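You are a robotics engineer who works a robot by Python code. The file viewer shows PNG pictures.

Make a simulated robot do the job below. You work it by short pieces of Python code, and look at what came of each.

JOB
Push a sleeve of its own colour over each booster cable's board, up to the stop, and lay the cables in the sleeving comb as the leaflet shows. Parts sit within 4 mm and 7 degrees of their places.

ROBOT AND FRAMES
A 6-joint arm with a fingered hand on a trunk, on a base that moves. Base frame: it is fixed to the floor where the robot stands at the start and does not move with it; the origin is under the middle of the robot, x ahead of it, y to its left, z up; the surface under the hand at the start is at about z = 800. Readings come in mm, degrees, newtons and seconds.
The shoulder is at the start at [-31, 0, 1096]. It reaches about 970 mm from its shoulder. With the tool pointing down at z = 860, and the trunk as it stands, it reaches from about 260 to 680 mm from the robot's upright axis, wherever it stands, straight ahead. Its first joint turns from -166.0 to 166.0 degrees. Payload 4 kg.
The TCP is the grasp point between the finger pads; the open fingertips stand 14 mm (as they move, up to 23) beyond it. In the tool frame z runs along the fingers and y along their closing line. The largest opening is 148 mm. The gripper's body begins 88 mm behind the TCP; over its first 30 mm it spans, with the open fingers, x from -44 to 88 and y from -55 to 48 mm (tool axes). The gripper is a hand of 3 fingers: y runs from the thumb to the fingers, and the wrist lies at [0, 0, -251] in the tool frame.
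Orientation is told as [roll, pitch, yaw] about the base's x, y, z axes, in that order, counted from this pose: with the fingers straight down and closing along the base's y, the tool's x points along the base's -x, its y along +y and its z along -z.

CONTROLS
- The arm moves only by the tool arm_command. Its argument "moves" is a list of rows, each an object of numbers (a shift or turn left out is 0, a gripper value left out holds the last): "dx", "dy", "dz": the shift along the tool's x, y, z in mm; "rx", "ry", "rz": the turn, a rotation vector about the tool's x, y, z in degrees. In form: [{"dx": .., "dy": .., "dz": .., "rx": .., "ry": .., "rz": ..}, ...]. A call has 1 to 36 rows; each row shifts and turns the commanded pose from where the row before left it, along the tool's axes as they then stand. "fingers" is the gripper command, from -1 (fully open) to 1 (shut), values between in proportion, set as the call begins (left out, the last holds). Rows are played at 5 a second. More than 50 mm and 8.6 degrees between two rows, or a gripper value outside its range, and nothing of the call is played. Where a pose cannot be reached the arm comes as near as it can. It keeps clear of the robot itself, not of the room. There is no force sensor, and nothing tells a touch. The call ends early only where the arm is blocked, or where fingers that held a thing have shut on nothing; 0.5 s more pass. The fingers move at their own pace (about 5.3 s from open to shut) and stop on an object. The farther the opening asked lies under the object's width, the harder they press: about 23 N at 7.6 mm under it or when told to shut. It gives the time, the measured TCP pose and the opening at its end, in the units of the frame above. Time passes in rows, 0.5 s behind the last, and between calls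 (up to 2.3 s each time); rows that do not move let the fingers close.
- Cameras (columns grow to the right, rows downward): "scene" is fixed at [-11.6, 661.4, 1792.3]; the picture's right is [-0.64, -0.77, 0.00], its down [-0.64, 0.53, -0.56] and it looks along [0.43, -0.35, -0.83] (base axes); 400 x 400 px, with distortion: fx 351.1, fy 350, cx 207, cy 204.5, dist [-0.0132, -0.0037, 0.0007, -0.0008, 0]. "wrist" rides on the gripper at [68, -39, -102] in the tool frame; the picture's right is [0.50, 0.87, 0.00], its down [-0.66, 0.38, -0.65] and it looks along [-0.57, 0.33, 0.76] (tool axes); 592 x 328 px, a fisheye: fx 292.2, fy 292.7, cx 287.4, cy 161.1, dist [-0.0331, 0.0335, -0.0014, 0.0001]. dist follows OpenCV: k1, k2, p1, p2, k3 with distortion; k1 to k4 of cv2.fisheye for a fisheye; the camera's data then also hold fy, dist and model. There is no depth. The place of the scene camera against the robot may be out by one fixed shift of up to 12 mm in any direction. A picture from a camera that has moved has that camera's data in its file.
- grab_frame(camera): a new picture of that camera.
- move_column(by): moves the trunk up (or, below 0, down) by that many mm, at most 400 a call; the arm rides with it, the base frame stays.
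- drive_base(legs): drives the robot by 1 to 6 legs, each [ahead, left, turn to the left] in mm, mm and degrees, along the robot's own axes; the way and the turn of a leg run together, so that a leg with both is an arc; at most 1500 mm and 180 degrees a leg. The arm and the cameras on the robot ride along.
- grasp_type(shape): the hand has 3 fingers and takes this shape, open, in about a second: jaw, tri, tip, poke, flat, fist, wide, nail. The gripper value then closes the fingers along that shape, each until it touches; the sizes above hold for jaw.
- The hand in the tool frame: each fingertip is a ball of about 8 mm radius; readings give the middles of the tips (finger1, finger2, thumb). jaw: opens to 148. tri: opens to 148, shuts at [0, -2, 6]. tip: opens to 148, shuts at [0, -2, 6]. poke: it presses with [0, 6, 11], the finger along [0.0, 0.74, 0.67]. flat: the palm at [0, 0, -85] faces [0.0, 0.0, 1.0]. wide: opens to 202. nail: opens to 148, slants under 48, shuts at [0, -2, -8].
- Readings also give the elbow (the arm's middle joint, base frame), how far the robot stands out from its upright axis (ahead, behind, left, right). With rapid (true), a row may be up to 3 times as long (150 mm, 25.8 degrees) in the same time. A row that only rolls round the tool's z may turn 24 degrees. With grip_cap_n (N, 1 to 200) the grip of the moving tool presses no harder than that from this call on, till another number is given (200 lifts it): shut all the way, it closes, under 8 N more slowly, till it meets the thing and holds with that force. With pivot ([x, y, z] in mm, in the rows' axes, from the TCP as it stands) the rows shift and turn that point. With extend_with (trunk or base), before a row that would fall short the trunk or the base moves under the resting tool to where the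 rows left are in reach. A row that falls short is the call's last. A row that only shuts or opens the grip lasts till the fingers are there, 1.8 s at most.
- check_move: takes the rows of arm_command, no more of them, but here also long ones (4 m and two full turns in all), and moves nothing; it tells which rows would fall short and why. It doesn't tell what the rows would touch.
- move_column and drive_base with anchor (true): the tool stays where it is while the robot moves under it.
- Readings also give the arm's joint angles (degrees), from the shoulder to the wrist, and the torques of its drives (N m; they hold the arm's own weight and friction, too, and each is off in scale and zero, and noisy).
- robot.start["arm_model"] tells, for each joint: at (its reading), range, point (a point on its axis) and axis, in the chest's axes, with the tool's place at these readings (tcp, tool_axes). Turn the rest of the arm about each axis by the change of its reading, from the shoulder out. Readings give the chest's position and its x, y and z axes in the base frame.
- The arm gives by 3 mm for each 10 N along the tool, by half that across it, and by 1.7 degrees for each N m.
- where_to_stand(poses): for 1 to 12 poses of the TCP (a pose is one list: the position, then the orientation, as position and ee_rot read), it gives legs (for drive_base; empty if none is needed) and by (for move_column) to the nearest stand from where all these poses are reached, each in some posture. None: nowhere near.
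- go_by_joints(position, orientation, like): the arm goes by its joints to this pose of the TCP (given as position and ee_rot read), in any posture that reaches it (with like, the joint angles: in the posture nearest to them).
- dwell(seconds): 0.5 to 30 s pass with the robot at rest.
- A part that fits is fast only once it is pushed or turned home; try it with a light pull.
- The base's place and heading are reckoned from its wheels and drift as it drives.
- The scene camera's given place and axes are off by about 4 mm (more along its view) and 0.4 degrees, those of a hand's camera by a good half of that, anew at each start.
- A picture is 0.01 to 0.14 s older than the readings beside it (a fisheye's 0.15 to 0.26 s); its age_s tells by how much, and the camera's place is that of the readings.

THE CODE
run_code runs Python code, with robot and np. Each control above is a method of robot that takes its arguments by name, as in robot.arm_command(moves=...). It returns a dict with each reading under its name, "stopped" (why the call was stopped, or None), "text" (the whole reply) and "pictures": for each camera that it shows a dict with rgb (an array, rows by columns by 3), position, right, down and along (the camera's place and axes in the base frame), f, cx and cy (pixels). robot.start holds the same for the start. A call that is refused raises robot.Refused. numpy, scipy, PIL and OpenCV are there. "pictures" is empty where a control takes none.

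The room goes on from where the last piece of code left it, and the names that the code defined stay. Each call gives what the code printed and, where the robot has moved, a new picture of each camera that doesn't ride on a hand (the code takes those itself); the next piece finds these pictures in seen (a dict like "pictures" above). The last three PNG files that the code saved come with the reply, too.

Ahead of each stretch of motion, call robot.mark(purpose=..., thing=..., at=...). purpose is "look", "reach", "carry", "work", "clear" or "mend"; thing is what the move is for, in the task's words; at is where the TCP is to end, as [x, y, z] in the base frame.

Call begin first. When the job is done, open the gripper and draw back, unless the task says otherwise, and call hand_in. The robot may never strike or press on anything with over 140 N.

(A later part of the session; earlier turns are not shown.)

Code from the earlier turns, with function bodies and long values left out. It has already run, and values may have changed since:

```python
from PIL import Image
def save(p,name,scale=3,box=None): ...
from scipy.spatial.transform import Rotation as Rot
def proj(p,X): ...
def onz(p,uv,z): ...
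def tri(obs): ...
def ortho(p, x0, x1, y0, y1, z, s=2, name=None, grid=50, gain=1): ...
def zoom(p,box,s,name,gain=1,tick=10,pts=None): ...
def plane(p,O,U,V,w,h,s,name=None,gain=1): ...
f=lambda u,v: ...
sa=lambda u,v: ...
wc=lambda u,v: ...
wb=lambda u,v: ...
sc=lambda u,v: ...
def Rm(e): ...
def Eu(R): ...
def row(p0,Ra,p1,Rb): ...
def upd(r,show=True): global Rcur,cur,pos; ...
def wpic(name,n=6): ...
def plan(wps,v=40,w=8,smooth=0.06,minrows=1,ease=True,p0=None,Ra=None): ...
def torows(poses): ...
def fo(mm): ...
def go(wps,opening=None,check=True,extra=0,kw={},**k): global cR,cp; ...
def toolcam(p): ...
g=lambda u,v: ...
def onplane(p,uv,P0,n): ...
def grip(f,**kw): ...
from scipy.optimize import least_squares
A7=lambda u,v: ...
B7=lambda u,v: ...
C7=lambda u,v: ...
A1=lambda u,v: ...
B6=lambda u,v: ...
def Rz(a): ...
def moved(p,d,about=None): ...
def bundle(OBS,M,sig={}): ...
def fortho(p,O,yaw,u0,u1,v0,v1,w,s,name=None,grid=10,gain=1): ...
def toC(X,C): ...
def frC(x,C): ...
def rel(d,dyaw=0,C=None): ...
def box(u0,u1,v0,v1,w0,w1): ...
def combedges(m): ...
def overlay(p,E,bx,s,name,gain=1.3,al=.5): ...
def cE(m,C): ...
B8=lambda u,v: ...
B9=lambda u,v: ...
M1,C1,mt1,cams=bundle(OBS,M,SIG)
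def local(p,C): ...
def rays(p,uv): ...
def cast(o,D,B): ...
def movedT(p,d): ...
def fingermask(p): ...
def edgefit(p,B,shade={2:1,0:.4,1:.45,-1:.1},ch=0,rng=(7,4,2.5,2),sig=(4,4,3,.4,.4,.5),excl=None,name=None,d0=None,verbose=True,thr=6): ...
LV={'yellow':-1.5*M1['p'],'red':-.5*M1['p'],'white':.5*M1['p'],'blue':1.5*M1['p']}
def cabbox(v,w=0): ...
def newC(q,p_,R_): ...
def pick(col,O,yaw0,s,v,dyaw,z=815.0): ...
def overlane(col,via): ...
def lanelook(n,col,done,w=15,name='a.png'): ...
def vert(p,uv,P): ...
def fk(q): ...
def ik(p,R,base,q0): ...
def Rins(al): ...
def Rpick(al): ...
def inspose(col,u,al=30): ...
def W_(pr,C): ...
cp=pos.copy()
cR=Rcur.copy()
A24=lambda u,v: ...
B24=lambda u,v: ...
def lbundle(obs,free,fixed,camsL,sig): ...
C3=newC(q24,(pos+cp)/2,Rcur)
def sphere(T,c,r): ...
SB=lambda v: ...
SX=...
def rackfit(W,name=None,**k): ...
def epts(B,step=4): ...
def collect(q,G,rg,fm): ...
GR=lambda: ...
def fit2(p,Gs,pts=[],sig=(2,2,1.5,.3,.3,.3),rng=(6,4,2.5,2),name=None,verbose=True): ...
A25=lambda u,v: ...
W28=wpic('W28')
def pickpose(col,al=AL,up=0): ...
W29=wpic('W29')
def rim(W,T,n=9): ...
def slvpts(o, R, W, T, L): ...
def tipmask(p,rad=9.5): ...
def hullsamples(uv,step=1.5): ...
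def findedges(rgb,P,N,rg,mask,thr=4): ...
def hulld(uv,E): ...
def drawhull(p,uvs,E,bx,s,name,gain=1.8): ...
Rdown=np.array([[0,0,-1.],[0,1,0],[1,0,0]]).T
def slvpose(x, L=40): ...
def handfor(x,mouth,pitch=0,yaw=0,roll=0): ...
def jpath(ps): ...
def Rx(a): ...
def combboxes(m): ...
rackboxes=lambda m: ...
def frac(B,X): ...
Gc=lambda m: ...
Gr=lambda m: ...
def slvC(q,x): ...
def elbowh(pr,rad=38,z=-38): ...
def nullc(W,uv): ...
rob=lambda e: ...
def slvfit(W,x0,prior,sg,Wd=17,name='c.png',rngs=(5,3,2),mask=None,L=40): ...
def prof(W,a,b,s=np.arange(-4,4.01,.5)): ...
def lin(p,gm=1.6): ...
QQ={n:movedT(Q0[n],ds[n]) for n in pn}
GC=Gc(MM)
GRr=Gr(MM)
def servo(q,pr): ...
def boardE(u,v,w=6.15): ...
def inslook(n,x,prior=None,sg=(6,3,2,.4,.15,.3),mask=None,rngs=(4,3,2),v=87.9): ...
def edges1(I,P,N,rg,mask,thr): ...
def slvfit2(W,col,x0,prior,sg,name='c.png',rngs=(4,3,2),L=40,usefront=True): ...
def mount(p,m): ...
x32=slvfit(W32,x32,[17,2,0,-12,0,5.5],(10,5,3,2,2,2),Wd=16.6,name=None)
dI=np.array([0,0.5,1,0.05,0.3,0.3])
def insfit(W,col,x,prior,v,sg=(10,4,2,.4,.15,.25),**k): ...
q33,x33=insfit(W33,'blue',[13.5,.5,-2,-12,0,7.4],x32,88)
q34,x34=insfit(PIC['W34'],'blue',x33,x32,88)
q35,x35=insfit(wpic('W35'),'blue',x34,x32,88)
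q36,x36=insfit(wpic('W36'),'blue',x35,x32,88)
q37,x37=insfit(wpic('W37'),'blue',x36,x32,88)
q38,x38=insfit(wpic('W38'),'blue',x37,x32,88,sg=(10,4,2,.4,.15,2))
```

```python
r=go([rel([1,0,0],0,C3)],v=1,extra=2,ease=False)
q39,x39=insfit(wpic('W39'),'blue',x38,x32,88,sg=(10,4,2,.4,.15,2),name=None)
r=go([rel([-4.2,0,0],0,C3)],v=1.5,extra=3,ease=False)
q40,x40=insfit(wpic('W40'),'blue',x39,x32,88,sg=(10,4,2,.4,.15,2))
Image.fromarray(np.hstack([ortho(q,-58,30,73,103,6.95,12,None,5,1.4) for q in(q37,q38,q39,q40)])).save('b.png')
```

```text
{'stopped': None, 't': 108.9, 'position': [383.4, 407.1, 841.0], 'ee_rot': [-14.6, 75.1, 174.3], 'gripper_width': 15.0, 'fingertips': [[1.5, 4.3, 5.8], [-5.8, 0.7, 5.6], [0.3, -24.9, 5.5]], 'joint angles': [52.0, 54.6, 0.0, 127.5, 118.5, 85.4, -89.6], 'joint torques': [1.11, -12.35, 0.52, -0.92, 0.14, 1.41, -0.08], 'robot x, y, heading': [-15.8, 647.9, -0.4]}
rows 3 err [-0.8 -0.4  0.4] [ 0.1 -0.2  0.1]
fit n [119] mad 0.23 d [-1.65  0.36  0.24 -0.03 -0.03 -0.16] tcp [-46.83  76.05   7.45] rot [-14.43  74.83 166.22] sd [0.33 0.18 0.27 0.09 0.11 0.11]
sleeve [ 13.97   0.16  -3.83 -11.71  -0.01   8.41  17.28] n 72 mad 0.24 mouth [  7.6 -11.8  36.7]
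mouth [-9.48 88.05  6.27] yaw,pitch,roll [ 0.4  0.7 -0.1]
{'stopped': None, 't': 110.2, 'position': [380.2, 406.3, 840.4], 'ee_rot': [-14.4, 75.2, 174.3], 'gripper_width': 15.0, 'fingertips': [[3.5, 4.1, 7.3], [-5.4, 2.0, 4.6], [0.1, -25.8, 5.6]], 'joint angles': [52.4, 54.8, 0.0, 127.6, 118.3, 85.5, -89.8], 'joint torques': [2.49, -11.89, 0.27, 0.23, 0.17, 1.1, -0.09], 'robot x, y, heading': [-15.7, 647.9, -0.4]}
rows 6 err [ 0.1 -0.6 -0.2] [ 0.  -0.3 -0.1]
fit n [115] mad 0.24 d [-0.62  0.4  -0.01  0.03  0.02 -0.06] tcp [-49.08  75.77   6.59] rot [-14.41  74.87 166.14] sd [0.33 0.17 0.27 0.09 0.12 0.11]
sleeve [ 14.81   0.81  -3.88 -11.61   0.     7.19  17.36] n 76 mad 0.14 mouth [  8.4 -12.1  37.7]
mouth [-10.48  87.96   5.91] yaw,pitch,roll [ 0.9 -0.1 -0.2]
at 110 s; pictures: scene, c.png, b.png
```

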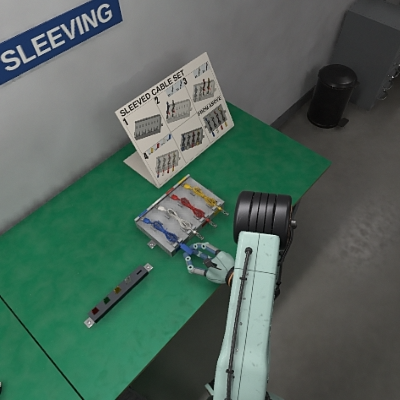

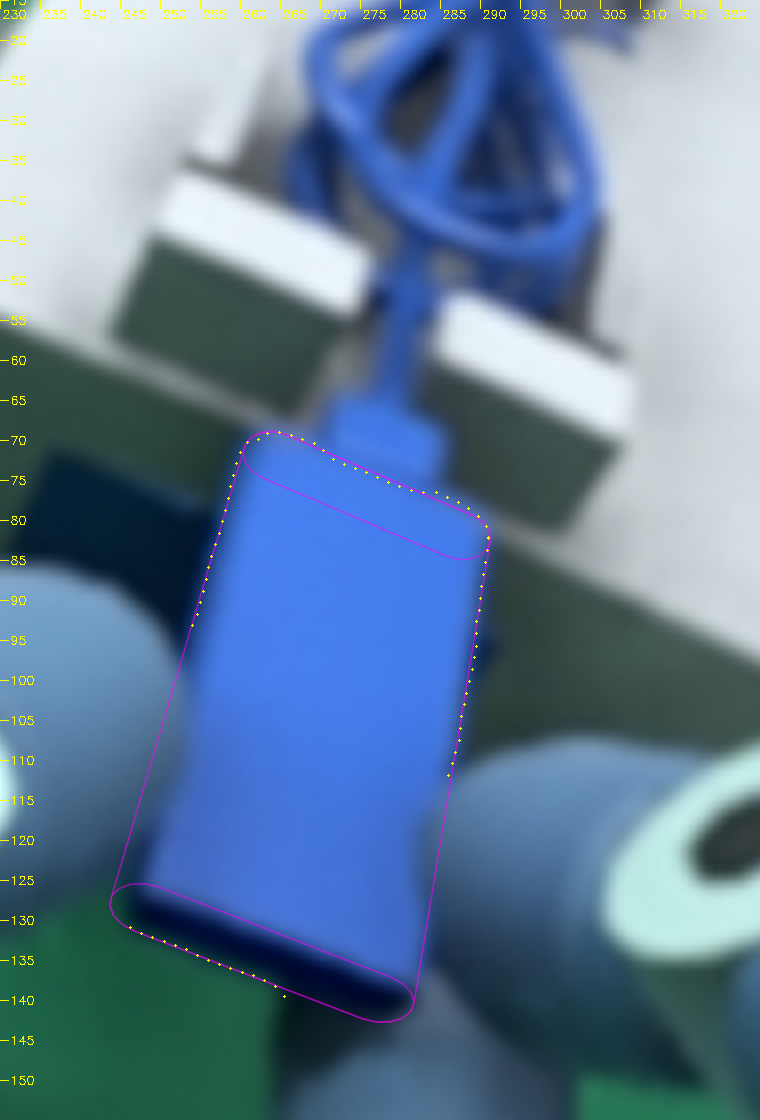

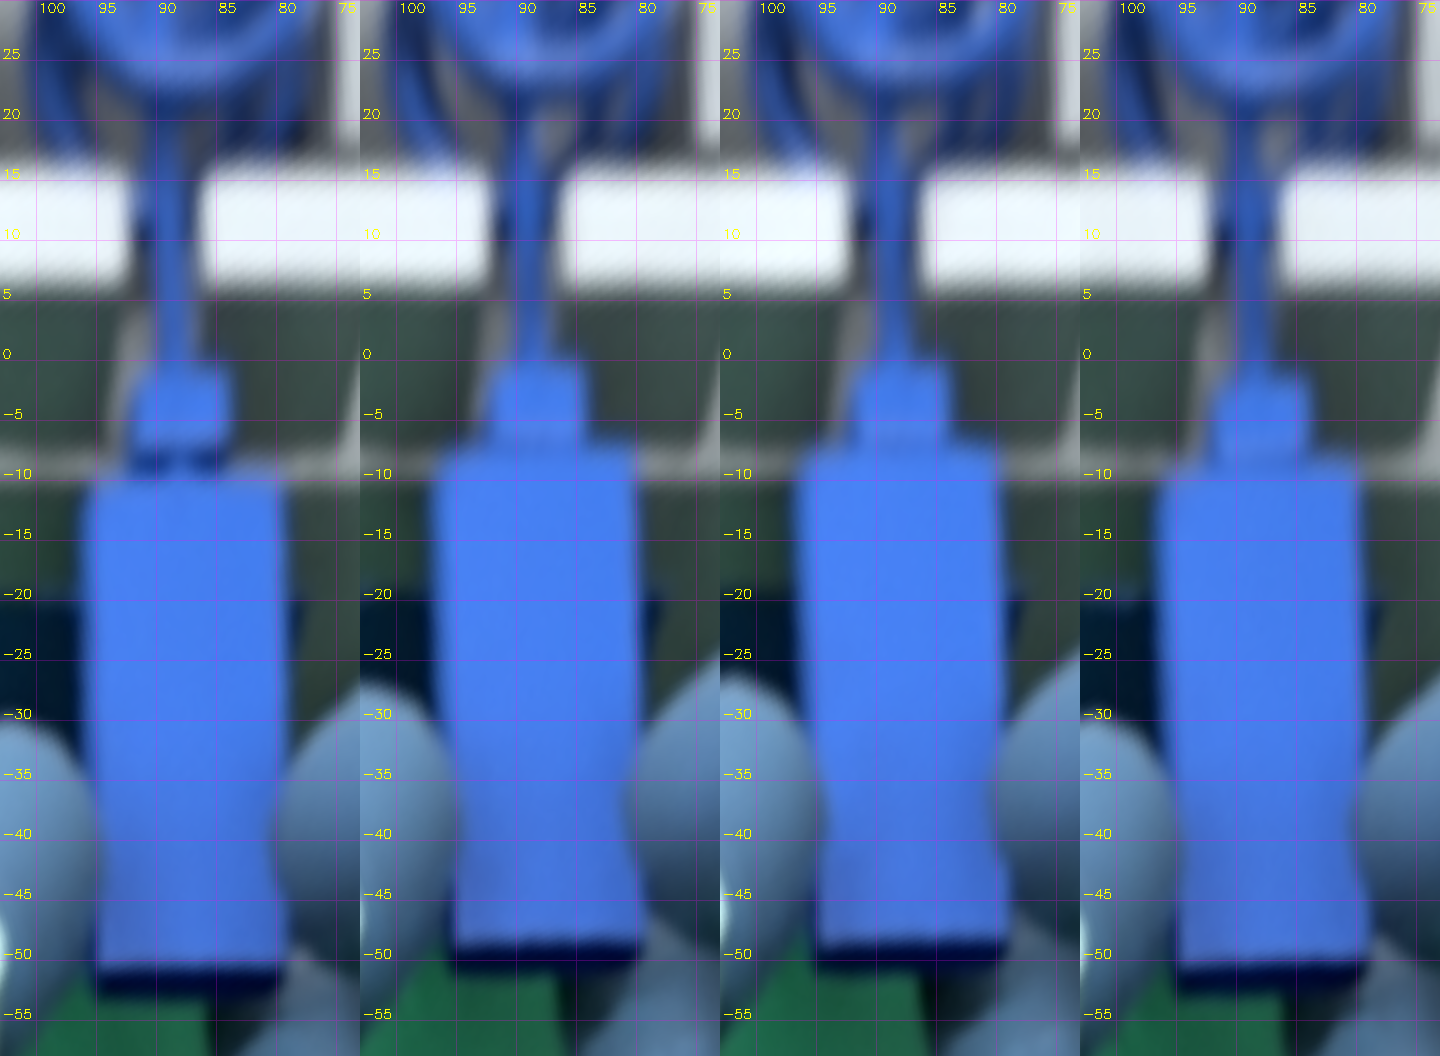

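```python
def Ry(a): return Rot.from_euler('y',a,degrees=True).as_matrix()
def about(dp,pitch):
    Rk=Rz(C3[3]);R=Rk@Ry(pitch)@Rk.T@cR;pin=cp+cR@[0,0,6];return (pin+Rk@np.array(dp,float)-R@[0,0,6],R)
def play(poses,**kw):
    global cp,cR
    rows=torows(poses);c=robot.check_move(moves=rows)
    if 'would fall short' in c: print('NOT MOVED',c['text']);return None
    r=upd(robot.arm_command(moves=rows,**kw));cp,cR=poses[-1]
    if r['stopped']:print(r['text']);cp=pos.copy();cR=Rcur.copy()
    return r
def letgo(col,pitch=15):
    ps=[about([0,0,0],0),about([0,0,0],0),about([0,.5,0],pitch*.3),about([0,1.5,0],pitch*.65),about([-1,2.5,0],pitch*.9),about([-3,2.8,0],pitch),about([-10,3,1],pitch),about([-20,3,4],pitch),about([-26,3,8],pitch)]
    robot.mark(purpose='clear',thing=col+' sleeve',at=[float(x) for x in ps[-1][0]])
    return play(ps+[ps[-1]],fingers=fo(42))
INS={'blue':(cp.copy(),cR.copy(),q40)}
r=letgo('blue')
W41=wpic('W41');save(W41,'w.png',2.5)
def cfit(W):
    q=fit2(movedT(lin(local(mount(W,mt1),C3)),dI),[GC],sig=(2,2,2,.3,.3,.3),rng=(5,3,2,1.5));q['rgb']=W['rgb'];return q
q41=cfit(W41);ortho(q41,-60,20,-110,110,6.95,6.5,'b.png',10,1.4)
```

```text
{'stopped': None, 't': 113.2, 'position': [353.8, 406.5, 849.7], 'ee_rot': [-6.9, 60.0, -178.8], 'gripper_width': 41.9, 'fingertips': [[25.2, 14.8, 5.8], [-28.0, 15.1, 6.5], [0.1, -29.3, 5.8]], 'joint angles': [53.7, 42.3, 0.0, 133.9, 115.7, 67.5, -84.0], 'joint torques': [2.17, -10.68, 0.41, -1.31, 0.15, 0.94, -0.07], 'robot x, y, heading': [-15.8, 647.9, -0.4]}
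fit n [89] mad 0.24 d [ 1.13 -0.42 -0.14 -0.07 -0.17  0.02] tcp [-73.43  79.    15.76] rot [ -6.83  59.88 173.19] sd [0.45 0.26 0.47 0.17 0.19 0.14]
at 113 s; pictures: scene, w.png, b.png
```

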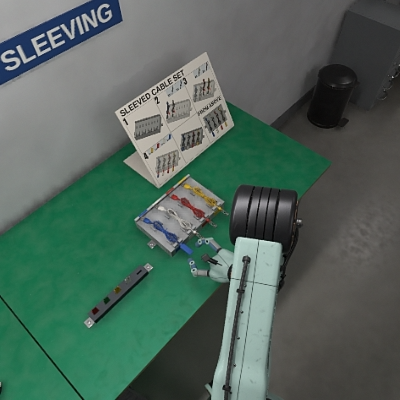

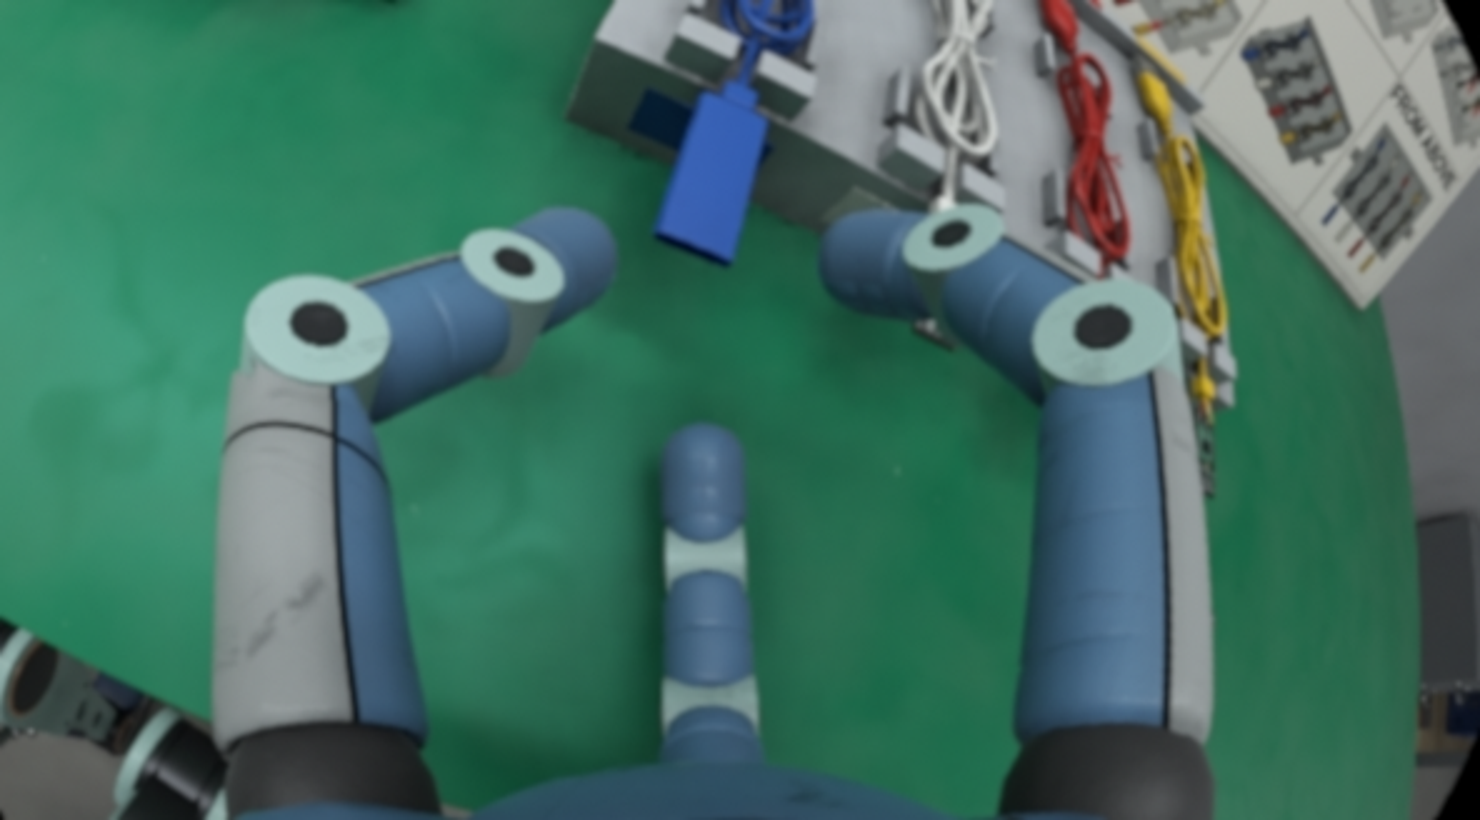

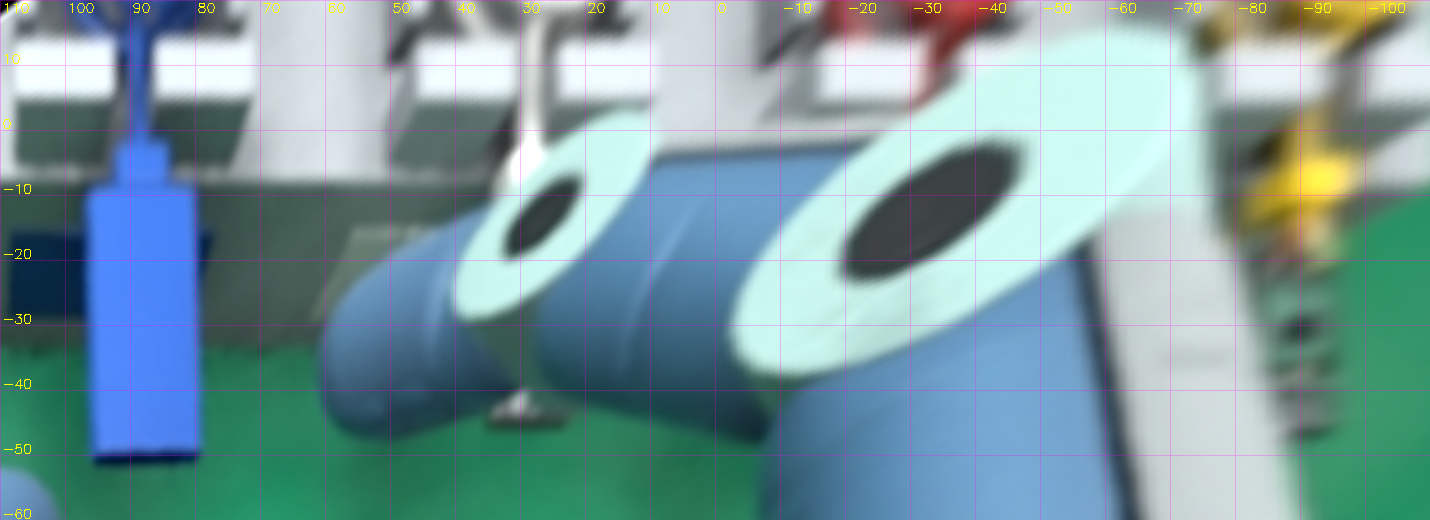

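```python
RU=29.6;SV={'blue':230.2,'white':270.2,'yellow':310.2,'green':350.2,'red':390.2};AL=28
SX[:5]=[(RU-3,RU+3,v-10,v+10,-12.8,15) for v in SV.values()]
RE=box(*GRr[0][0])+sum([box(RU-2,RU+2,v-8.3,v+8.3,-12.7,13.7) for v in SV.values()],[])
def pickpose(col,up=0,dv=0): R=Rpick(AL);return np.array([RU,SV[col]+dv,8.3+up])-R@[0,-15,6],R
OFFP=np.array([0,1.5,.4])
def tosleeve(col,vm):
    P=lambda **k:W_((pickpose(col,**k)[0]-OFFP,pickpose(col)[1]),C3)
    robot.mark(purpose='reach',thing=col+' sleeve',at=[float(x) for x in P()[0]])
    c=toC(cp,C3)
    wps=[(frC(c+[-3,8,28],C3),Rz(C3[3])@Rx(4)@Rins(40)),(frC([-60,vm,72],C3),Rz(C3[3])@Rx(10)@Rins(68)),P(up=48,dv=3.3),P(up=17,dv=3.3)]
    Q=jpath(plan(wps,v=38,w=8));print('J',np.abs(np.diff(Q,axis=0)).max(0).round(0),Q[:,4].min().round(0))
    return go(wps,v=38,w=8,extra=3)
def pfit(W,col,name='a.png',v0=None):
    p=lin(local(mount(W,mt1),C3));q=fit2(p,[GC,GRr],sig=(1.5,1.5,1,.2,.2,.3));q['rgb']=W['rgb']
    mk=tipmask(q);x=np.array([SV[col],13.7,16.6]);im=lin(W)['rgb']
    U=lambda x:proj(q,slvpts([RU,x[0],x[1]],Rdown,x[2],4,40))
    for rg in(6,3,2):
        P,N=hullsamples(proj(q,slvpts([RU,x[0],x[1]],Rdown,x[2],4,20)));k=np.abs(hulld(U(x),P))<.3;E=findedges(im,P[k],N[k],rg,mk,2)
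        x=least_squares(lambda x:hulld(U(x),E)/(.2*rg),x,loss='cauchy').x
    print('sleeve v, top, width',x.round(2));overlay(q,RE,(100,0,592,220),3.1,name,1.8,.35);return q,x
r=tosleeve('white',150)
if r: q42,s42=pfit(wpic('W42'),'white');print(pickpose('white',17,3.3)[0])
_=pfit(W29,'white',None);_=pfit(W28,'blue',None)
```

```text
J [ 6.  7.  8. 19. 10. 23.] 31.0
{'stopped': None, 't': 116.7, 'position': [434.3, 597.6, 865.2], 'ee_rot': [-0.1, -27.9, -171.5], 'gripper_width': 41.6, 'fingertips': [[25.2, 14.8, 5.8], [-25.9, 15.1, 6.2], [0.1, -29.3, 5.8]], 'joint angles': [2.6, 42.9, 0.0, 81.9, -5.2, 73.8, 80.9], 'joint torques': [0.24, -14.94, 0.37, -6.45, 0.17, 0.39, -0.19], 'robot x, y, heading': [-15.7, 647.9, -0.4]}
rows 17 err [ 0.7 -0.7  0.2] [ 0.1 -0.1  0.1]
fit n [35, 55] mad 0.12 d [ 0.04  1.72  0.3  -0.01  0.17  0.39] tcp [ 33.   257.94  30.7 ] rot [  -0.09  -28.07 -179.51] sd [0.39 0.77 0.38 0.1  0.19 0.16]
sleeve v, top, width [270.18  12.92  16.77]
[ 32.41682938 258.5         30.59768556]
fit n [41, 59] mad 0.12 d [ 1.02 -0.08  1.55  0.09  0.06  0.34] tcp [ 32.55 215.52  12.65] rot [  -0.1   -26.26 -179.81] sd [0.27 0.19 0.23 0.1  0.11 0.16]
sleeve v, top, width [270.03  12.92  17.28]
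fit n [38, 56] mad 0.13 d [0.72 0.74 0.55 0.03 0.24 0.4 ] tcp [ 33.44 217.58  15.75] rot [  -0.34  -30.14 -179.67] sd [0.31 0.21 0.23 0.1  0.14 0.18]
sleeve v, top, width [230.59  13.36  16.76]
at 117 s; pictures: scene, a.png
```

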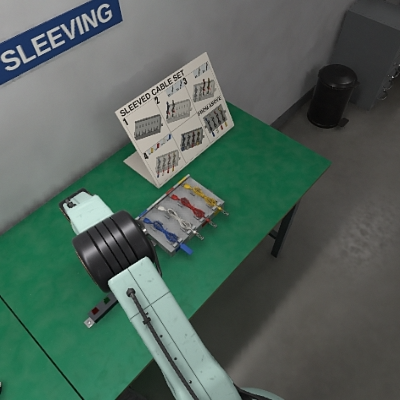

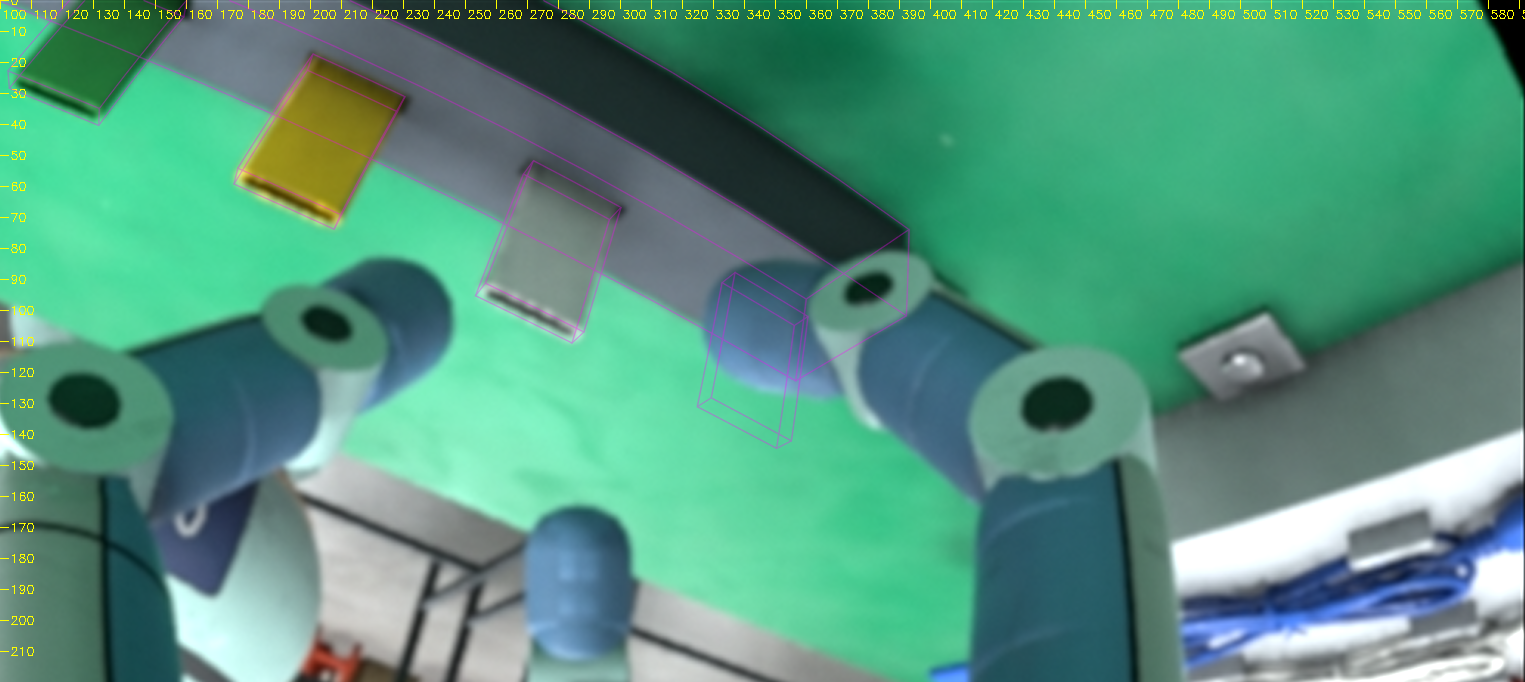

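```python
def takesleeve(col,q,s):
    d=pickpose(col,up=-.3,dv=s[0]-SV[col])[0]-q['tcp'];print('d',d.round(2))
    r=go([rel(d+[0,3.3,11],0,C3),rel(d+[0,3,3],0,C3),rel(d,0,C3)],v=5,extra=1)
    if r is None or r['stopped']:return None
    return upd(robot.arm_command(moves=[{'dx':0}]*11,fingers=1,grip_cap_n=6))
r=takesleeve('white',q42,s42)
W43=wpic('W43');q43,_=pfit(W43,'yellow',None);zoom(W43,(150,20,420,200),5.5,'b.png',1.8)
```

```text
d [ -0.59  -2.77 -17.41]
{'stopped': None, 't': 118.0, 'position': [433.2, 595.4, 847.4], 'ee_rot': [-0.1, -27.9, -171.5], 'gripper_width': 41.6, 'fingertips': [[25.2, 14.8, 5.8], [-25.9, 15.1, 6.2], [0.1, -29.3, 5.8]], 'joint angles': [2.8, 44.5, 0.0, 81.9, -5.3, 72.1, 80.8], 'joint torques': [0.3, -14.83, 0.4, -6.66, 0.12, 0.41, -0.15], 'robot x, y, heading': [-15.7, 647.9, -0.4]}
rows 6 err [-0.3 -0.1 -0.2] [ 0.1 -0.1  0.1]
{'stopped': None, 't': 122.0, 'position': [433.1, 595.8, 847.5], 'ee_rot': [-0.1, -27.9, -171.5], 'gripper_width': 15.7, 'fingertips': [[4.5, 2.6, 4.9], [-5.4, 1.8, 5.3], [0.4, -27.0, 6.2]], 'joint angles': [2.8, 44.5, 0.0, 81.9, -5.3, 72.1, 80.8], 'joint torques': [1.04, -15.0, 0.15, -6.94, -0.12, 0.43, -0.14], 'robot x, y, heading': [-15.7, 647.9, -0.4]}
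fit n [39, 63] mad 0.12 d [0.22 0.66 0.74 0.03 0.14 0.43] tcp [ 31.74 255.28  13.44] rot [  -0.14  -28.04 -179.44] sd [0.34 0.51 0.31 0.1  0.15 0.17]
sleeve v, top, width [309.33  13.03  16.67]
at 122 s; pictures: scene, b.png
```

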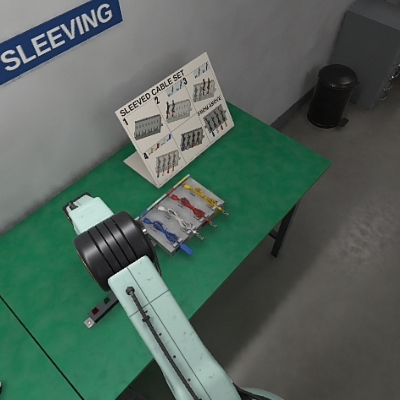

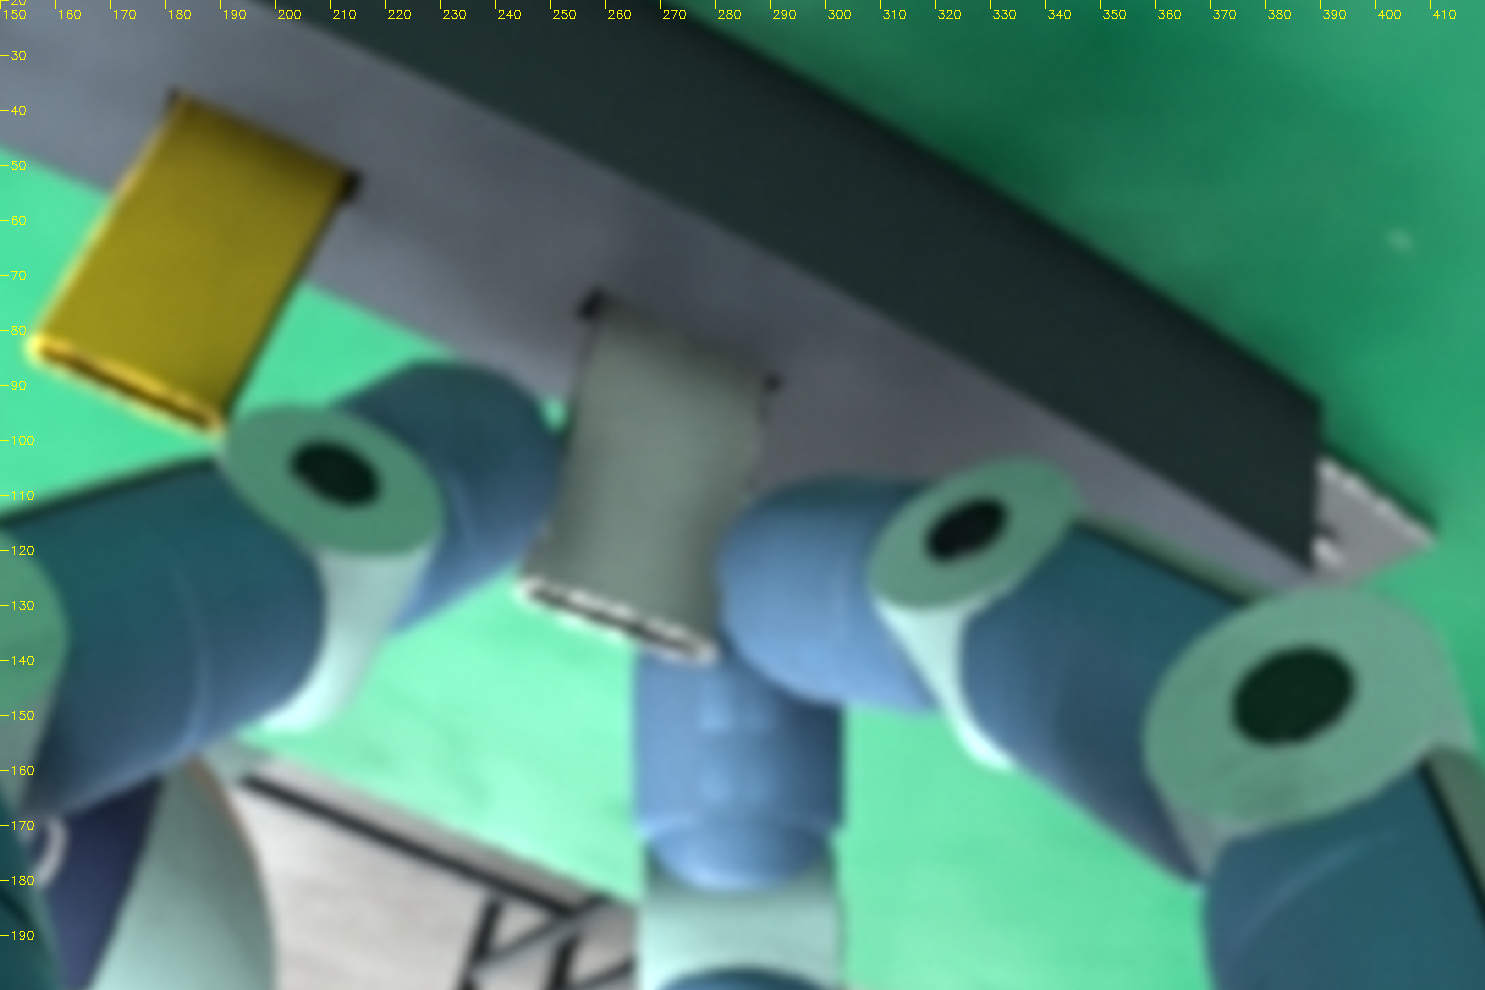

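```python
def liftout(col):
    robot.mark(purpose='carry',thing=col+' sleeve',at=[float(x) for x in frC([-90,LV[col]-12,9],C3)])
    return go([rel([0,2,4],0,C3),rel([0,1.5,16],0,C3),rel([0,1,36],0,C3)],v=7,extra=1)
r=liftout('white')
W44=wpic('W44');x44=slvfit(W44,[19,2,-1.5,-12.2,0,6.3],[18,2,0,-12.2,0,6.3],(10,5,3,.5,.3,2),Wd=16.9,rngs=(7,5,3,2))
ims=[ortho(q,-50,5,19,41,6.95,14,None,5,1.5) for q in (QQ['22'],q33,q34,q36)];Image.fromarray(np.hstack(ims)).save('b.png')
```

```text
{'stopped': None, 't': 123.7, 'position': [433.3, 596.4, 883.6], 'ee_rot': [-0.1, -27.9, -171.5], 'gripper_width': 15.2, 'fingertips': [[4.9, 3.2, 5.8], [-4.6, 1.5, 5.1], [0.4, -27.0, 6.2]], 'joint angles': [2.8, 41.0, 0.0, 81.9, -5.2, 75.6, 80.5], 'joint torques': [0.06, -14.37, 0.29, -7.19, 0.15, 0.6, -0.15], 'robot x, y, heading': [-15.7, 647.9, -0.4]}
rows 8 err [-0.  -0.1  0. ] [ 0.1 -0.1  0.1]
sleeve [ 20.05   1.17  -6.24 -11.7    0.27   5.49] n 82 mad 0.24 mean 0.14 mouth [ 12.  -12.4  38.4]
at 124 s; pictures: scene, c.png, b.png
```

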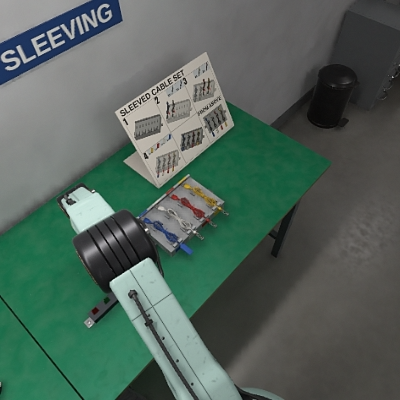

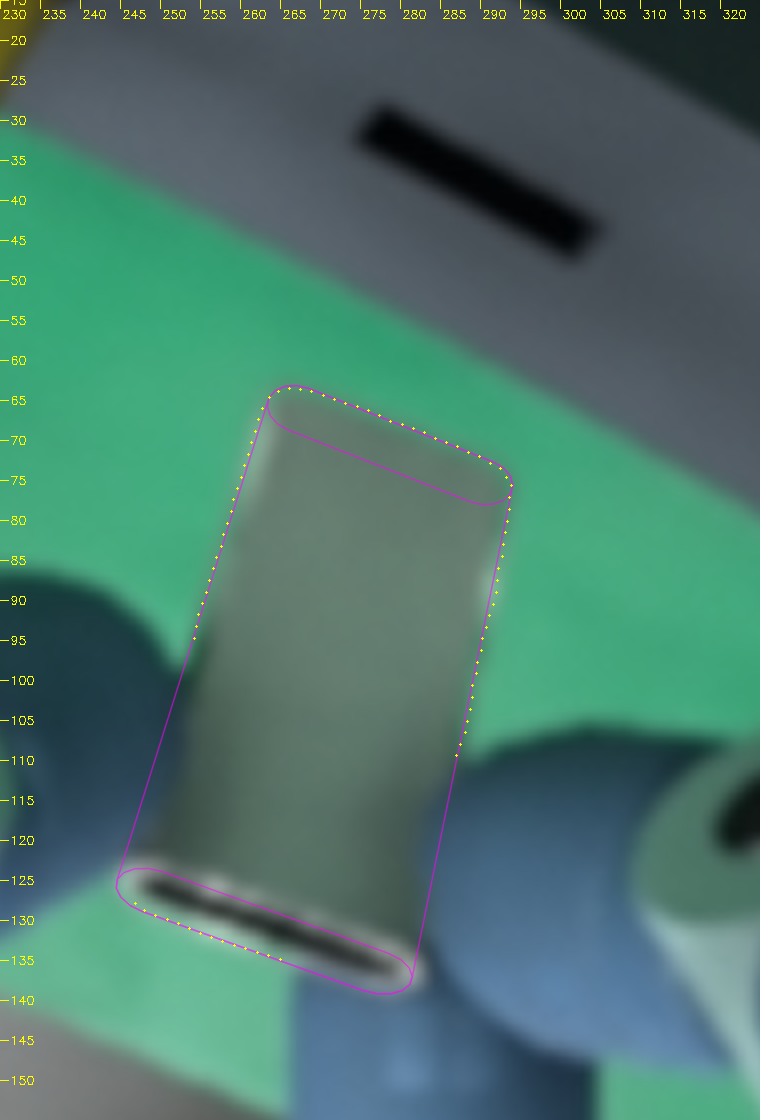

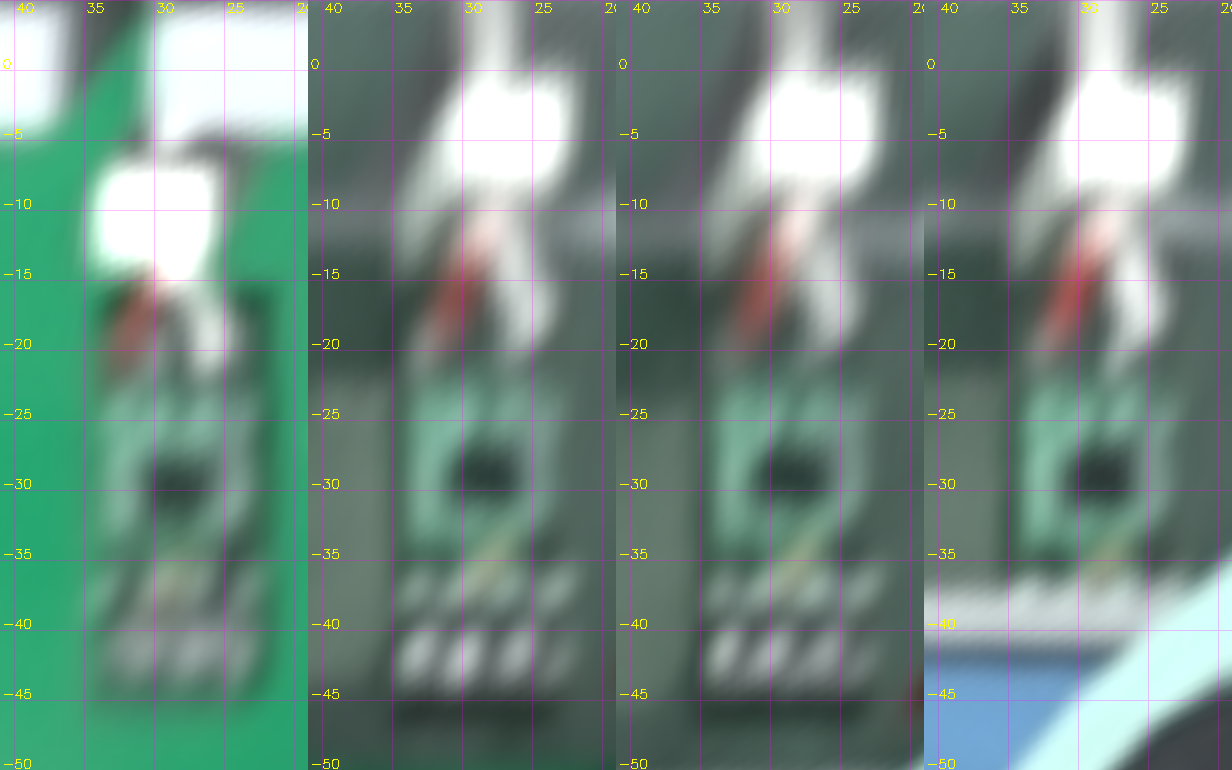

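```python
c_,R_,q_=INS['blue'];OFFI=q_['tcp']-toC(c_,C3);ROFF=q_['R']@(Rz(C3[3]).T@R_).T;print(OFFI,Rot.from_matrix(ROFF).as_rotvec(degrees=True))
def toboard(col,x,tip,vm):
    pr=handfor(x-[3.3,1.5,1.4,0,0,0],[tip[0]-6,tip[1],6.5],1);pre=W_((pr[0]-OFFI,ROFF.T@pr[1]),C3)
    pr2=W_((pr[0]-OFFI+[-5,4,14],Ry(6)@pr[1]),C3)
    wps=[(frC([-70,vm,65],C3),Rz(C3[3])@Rx(10)@Rins(62)),pr2,pre]
    Q=jpath(plan(wps,v=40,w=8));print('J',np.abs(np.diff(Q,axis=0)).max(0).round(0),Q[:,4].min().round(0),'elbow',elbowh(pr).round(1))
    robot.mark(purpose='carry',thing=col+' sleeve',at=[float(a) for a in pre[0]])
    return go(wps,v=40,w=8,extra=4)
r=toboard('white',x44,(-45.6,28.5),110)
if r: q45,x45=insfit(wpic('W45'),'white',x44-[3.3,1.5,1,0,0,0],x44,28.5)
```

```text
[-0.59554752  0.26152756  0.76386558] [0.04591473 0.05729254 0.12052288]
J [ 7.  7.  9. 19. 11. 23.] 31.0 elbow 19.0
{'stopped': None, 't': 127.5, 'position': [345.4, 341.7, 839.7], 'ee_rot': [-23.3, 70.5, 166.4], 'gripper_width': 17.2, 'fingertips': [[3.7, 4.6, 5.8], [-4.8, 0.6, 5.1], [-0.3, -25.0, 5.2]], 'joint angles': [62.3, 54.2, 0.0, 120.6, 105.7, 79.5, -78.8], 'joint torques': [3.22, -12.77, 0.41, -1.23, 0.24, 1.07, -0.12], 'robot x, y, heading': [-15.7, 647.9, -0.4]}
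rows 18 err [-1.1 -0.5 -1.4] [-0.1  0.3  0.1]
fit n [94] mad 0.23 d [ 0.08  0.19  0.8  -0.07 -0.06 -0.07] tcp [-92.24  16.72   6.7 ] rot [-22.97  70.28 158.55] sd [0.56 0.33 0.45 0.12 0.17 0.16]
sleeve [ 12.17   1.68  -7.24 -11.36   0.42   5.13  17.45] n 71 mad 0.13 mouth [  7.6 -12.4  40. ]
mouth [-51.92  29.95   3.09] yaw,pitch,roll [2.8 6.  0.5]
at 128 s; pictures: scene, c.png, b.png
```

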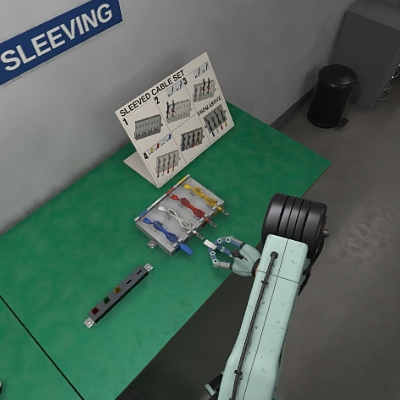

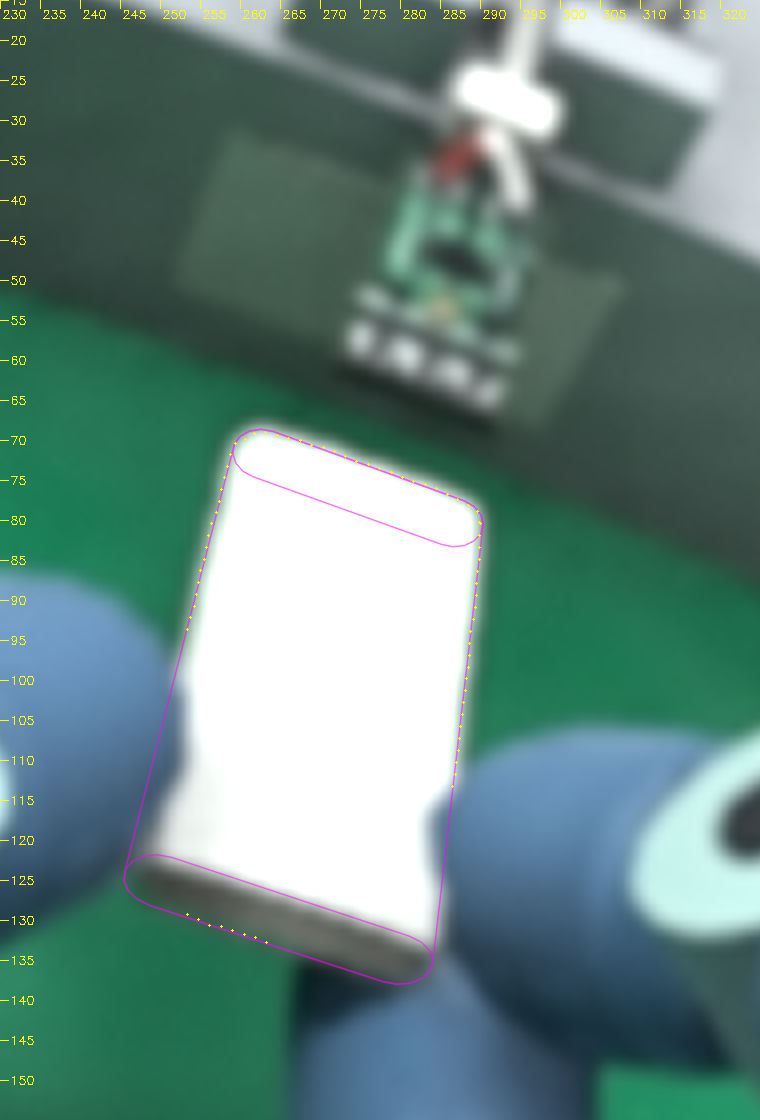

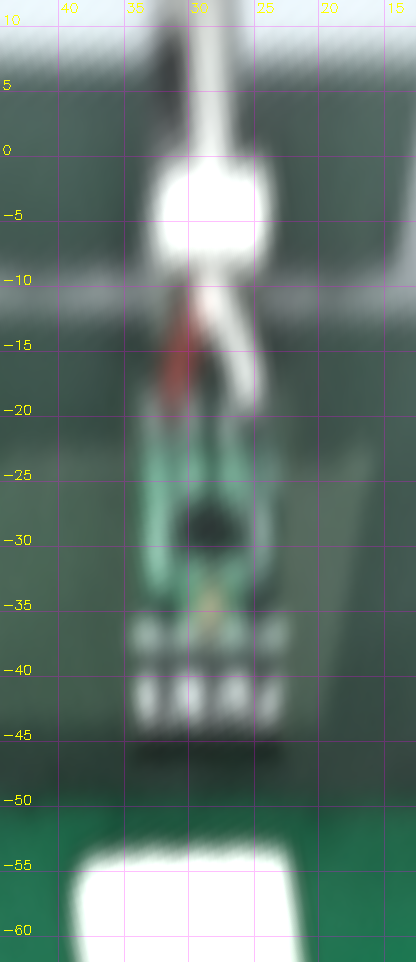

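```python
for pt,ro in[(1,0),(2.5,0),(2.5,-1.5),(2.5,1.5)]:print(pt,ro,elbowh(handfor(x45,[-48.5,28.5,6.5],pt,0,ro)).round(1))
robot.mark(purpose='work',thing='white sleeve',at=[float(x) for x in frC([-50,17,8],C3)])
r=go([servo(q45,handfor(x45,[-48.5,28.5,6.3],2.5,0,-1))],v=2,w=2,extra=3)
q46,x46=insfit(wpic('W46'),'white',x45,x44,28.5)
```

```text
1 0 15.0
2.5 0 17.3
2.5 -1.5 18.0
2.5 1.5 16.6
{'stopped': None, 't': 129.0, 'position': [348.8, 343.4, 841.0], 'ee_rot': [-25.0, 74.4, 162.0], 'gripper_width': 16.7, 'fingertips': [[3.7, 4.6, 5.8], [-4.8, 0.6, 5.1], [0.3, -26.5, 5.7]], 'joint angles': [61.6, 56.2, 0.0, 121.8, 110.2, 84.1, -82.7], 'joint torques': [3.16, -12.42, 0.34, -1.02, 0.16, 1.21, -0.11], 'robot x, y, heading': [-15.7, 647.9, -0.4]}
rows 7 err [-0.2  0.3 -1.1] [ 0.3  0.1 -0. ]
fit n [109] mad 0.24 d [-1.01 -0.73  0.86 -0.01 -0.03 -0.14] tcp [-89.71  16.99   8.06] rot [-24.69  74.14 154.07] sd [0.49 0.33 0.36 0.11 0.13 0.16]
sleeve [ 11.4    0.69  -7.37 -11.51   0.45   5.04  17.46] n 72 mad 0.11 mouth [  7.3 -12.   40.2]
mouth [-48.56  27.75   6.46] yaw,pitch,roll [-1.   3.1 -0.8]
at 129 s; pictures: scene, c.png, b.png
```

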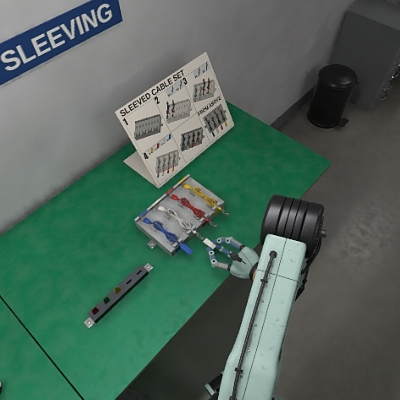

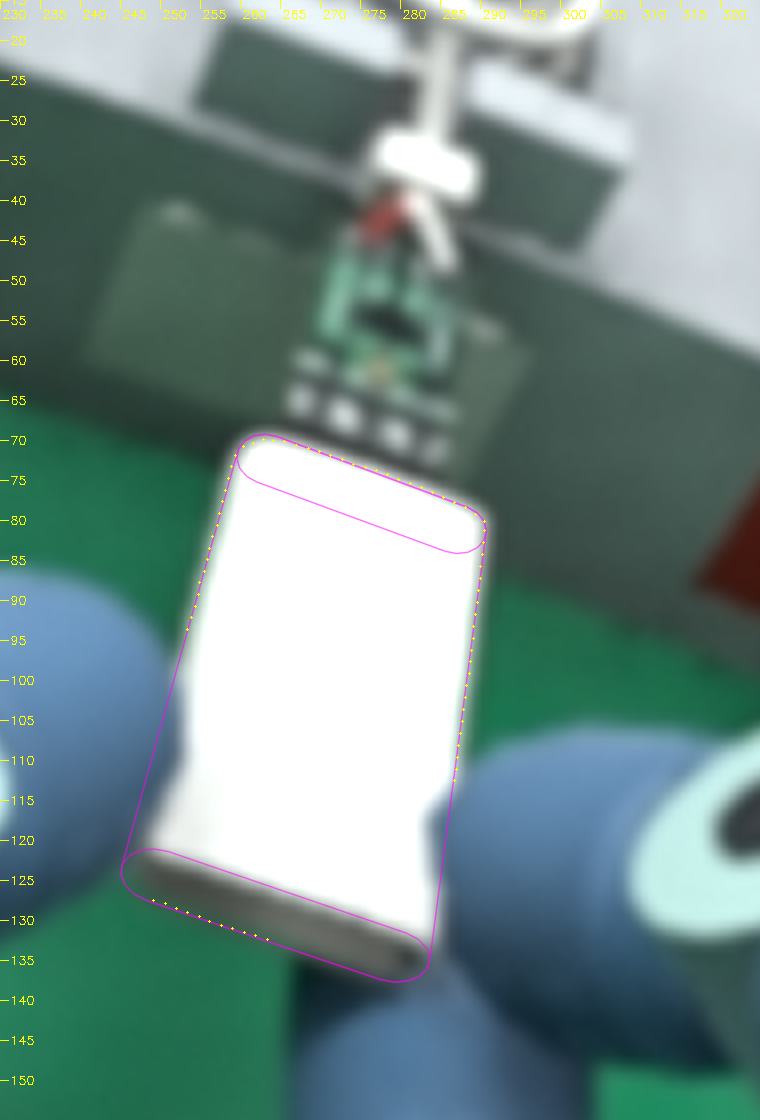

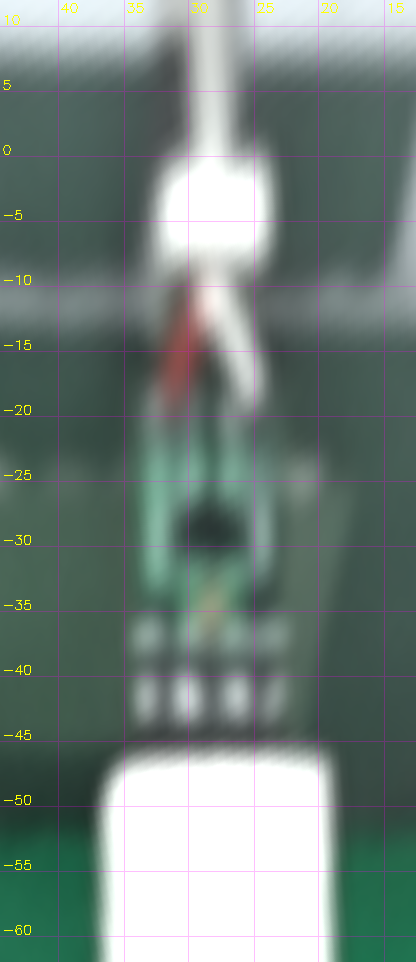

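```python
r=go([rel([1.5,0.6,0.15],0,C3),rel([8,0.6,0.15],0,C3)],v=1.7,extra=3,ease=False)
q47,x47=insfit(wpic('W47'),'white',x46,x44,28.5)
```

```text
{'stopped': None, 't': 130.7, 'position': [355.8, 345.1, 843.3], 'ee_rot': [-25.0, 74.4, 162.0], 'gripper_width': 16.7, 'fingertips': [[3.7, 4.6, 5.8], [-4.8, 0.6, 5.1], [0.3, -26.5, 5.7]], 'joint angles': [60.5, 55.9, 0.0, 121.6, 111.2, 83.9, -82.3], 'joint torques': [3.33, -12.33, 0.29, -1.17, 0.2, 1.19, -0.12], 'robot x, y, heading': [-15.7, 647.9, -0.4]}
rows 8 err [-1.1  0.2  1. ] [ 0.3  0.1 -0. ]
fit n [119] mad 0.24 d [-0.32 -0.8  -0.61 -0.02 -0.05 -0.13] tcp [-81.85  17.58   8.89] rot [-24.7   74.16 154.07] sd [0.41 0.29 0.32 0.1  0.13 0.14]
sleeve [  9.36   0.16  -7.47 -11.58   0.49   4.97  17.51] n 71 mad 0.13 mouth [  6.2 -11.7  40.5]
mouth [-40.7   28.24   6.11] yaw,pitch,roll [-1.3  5.1 -0.9]
at 131 s; pictures: scene, c.png, b.png
```

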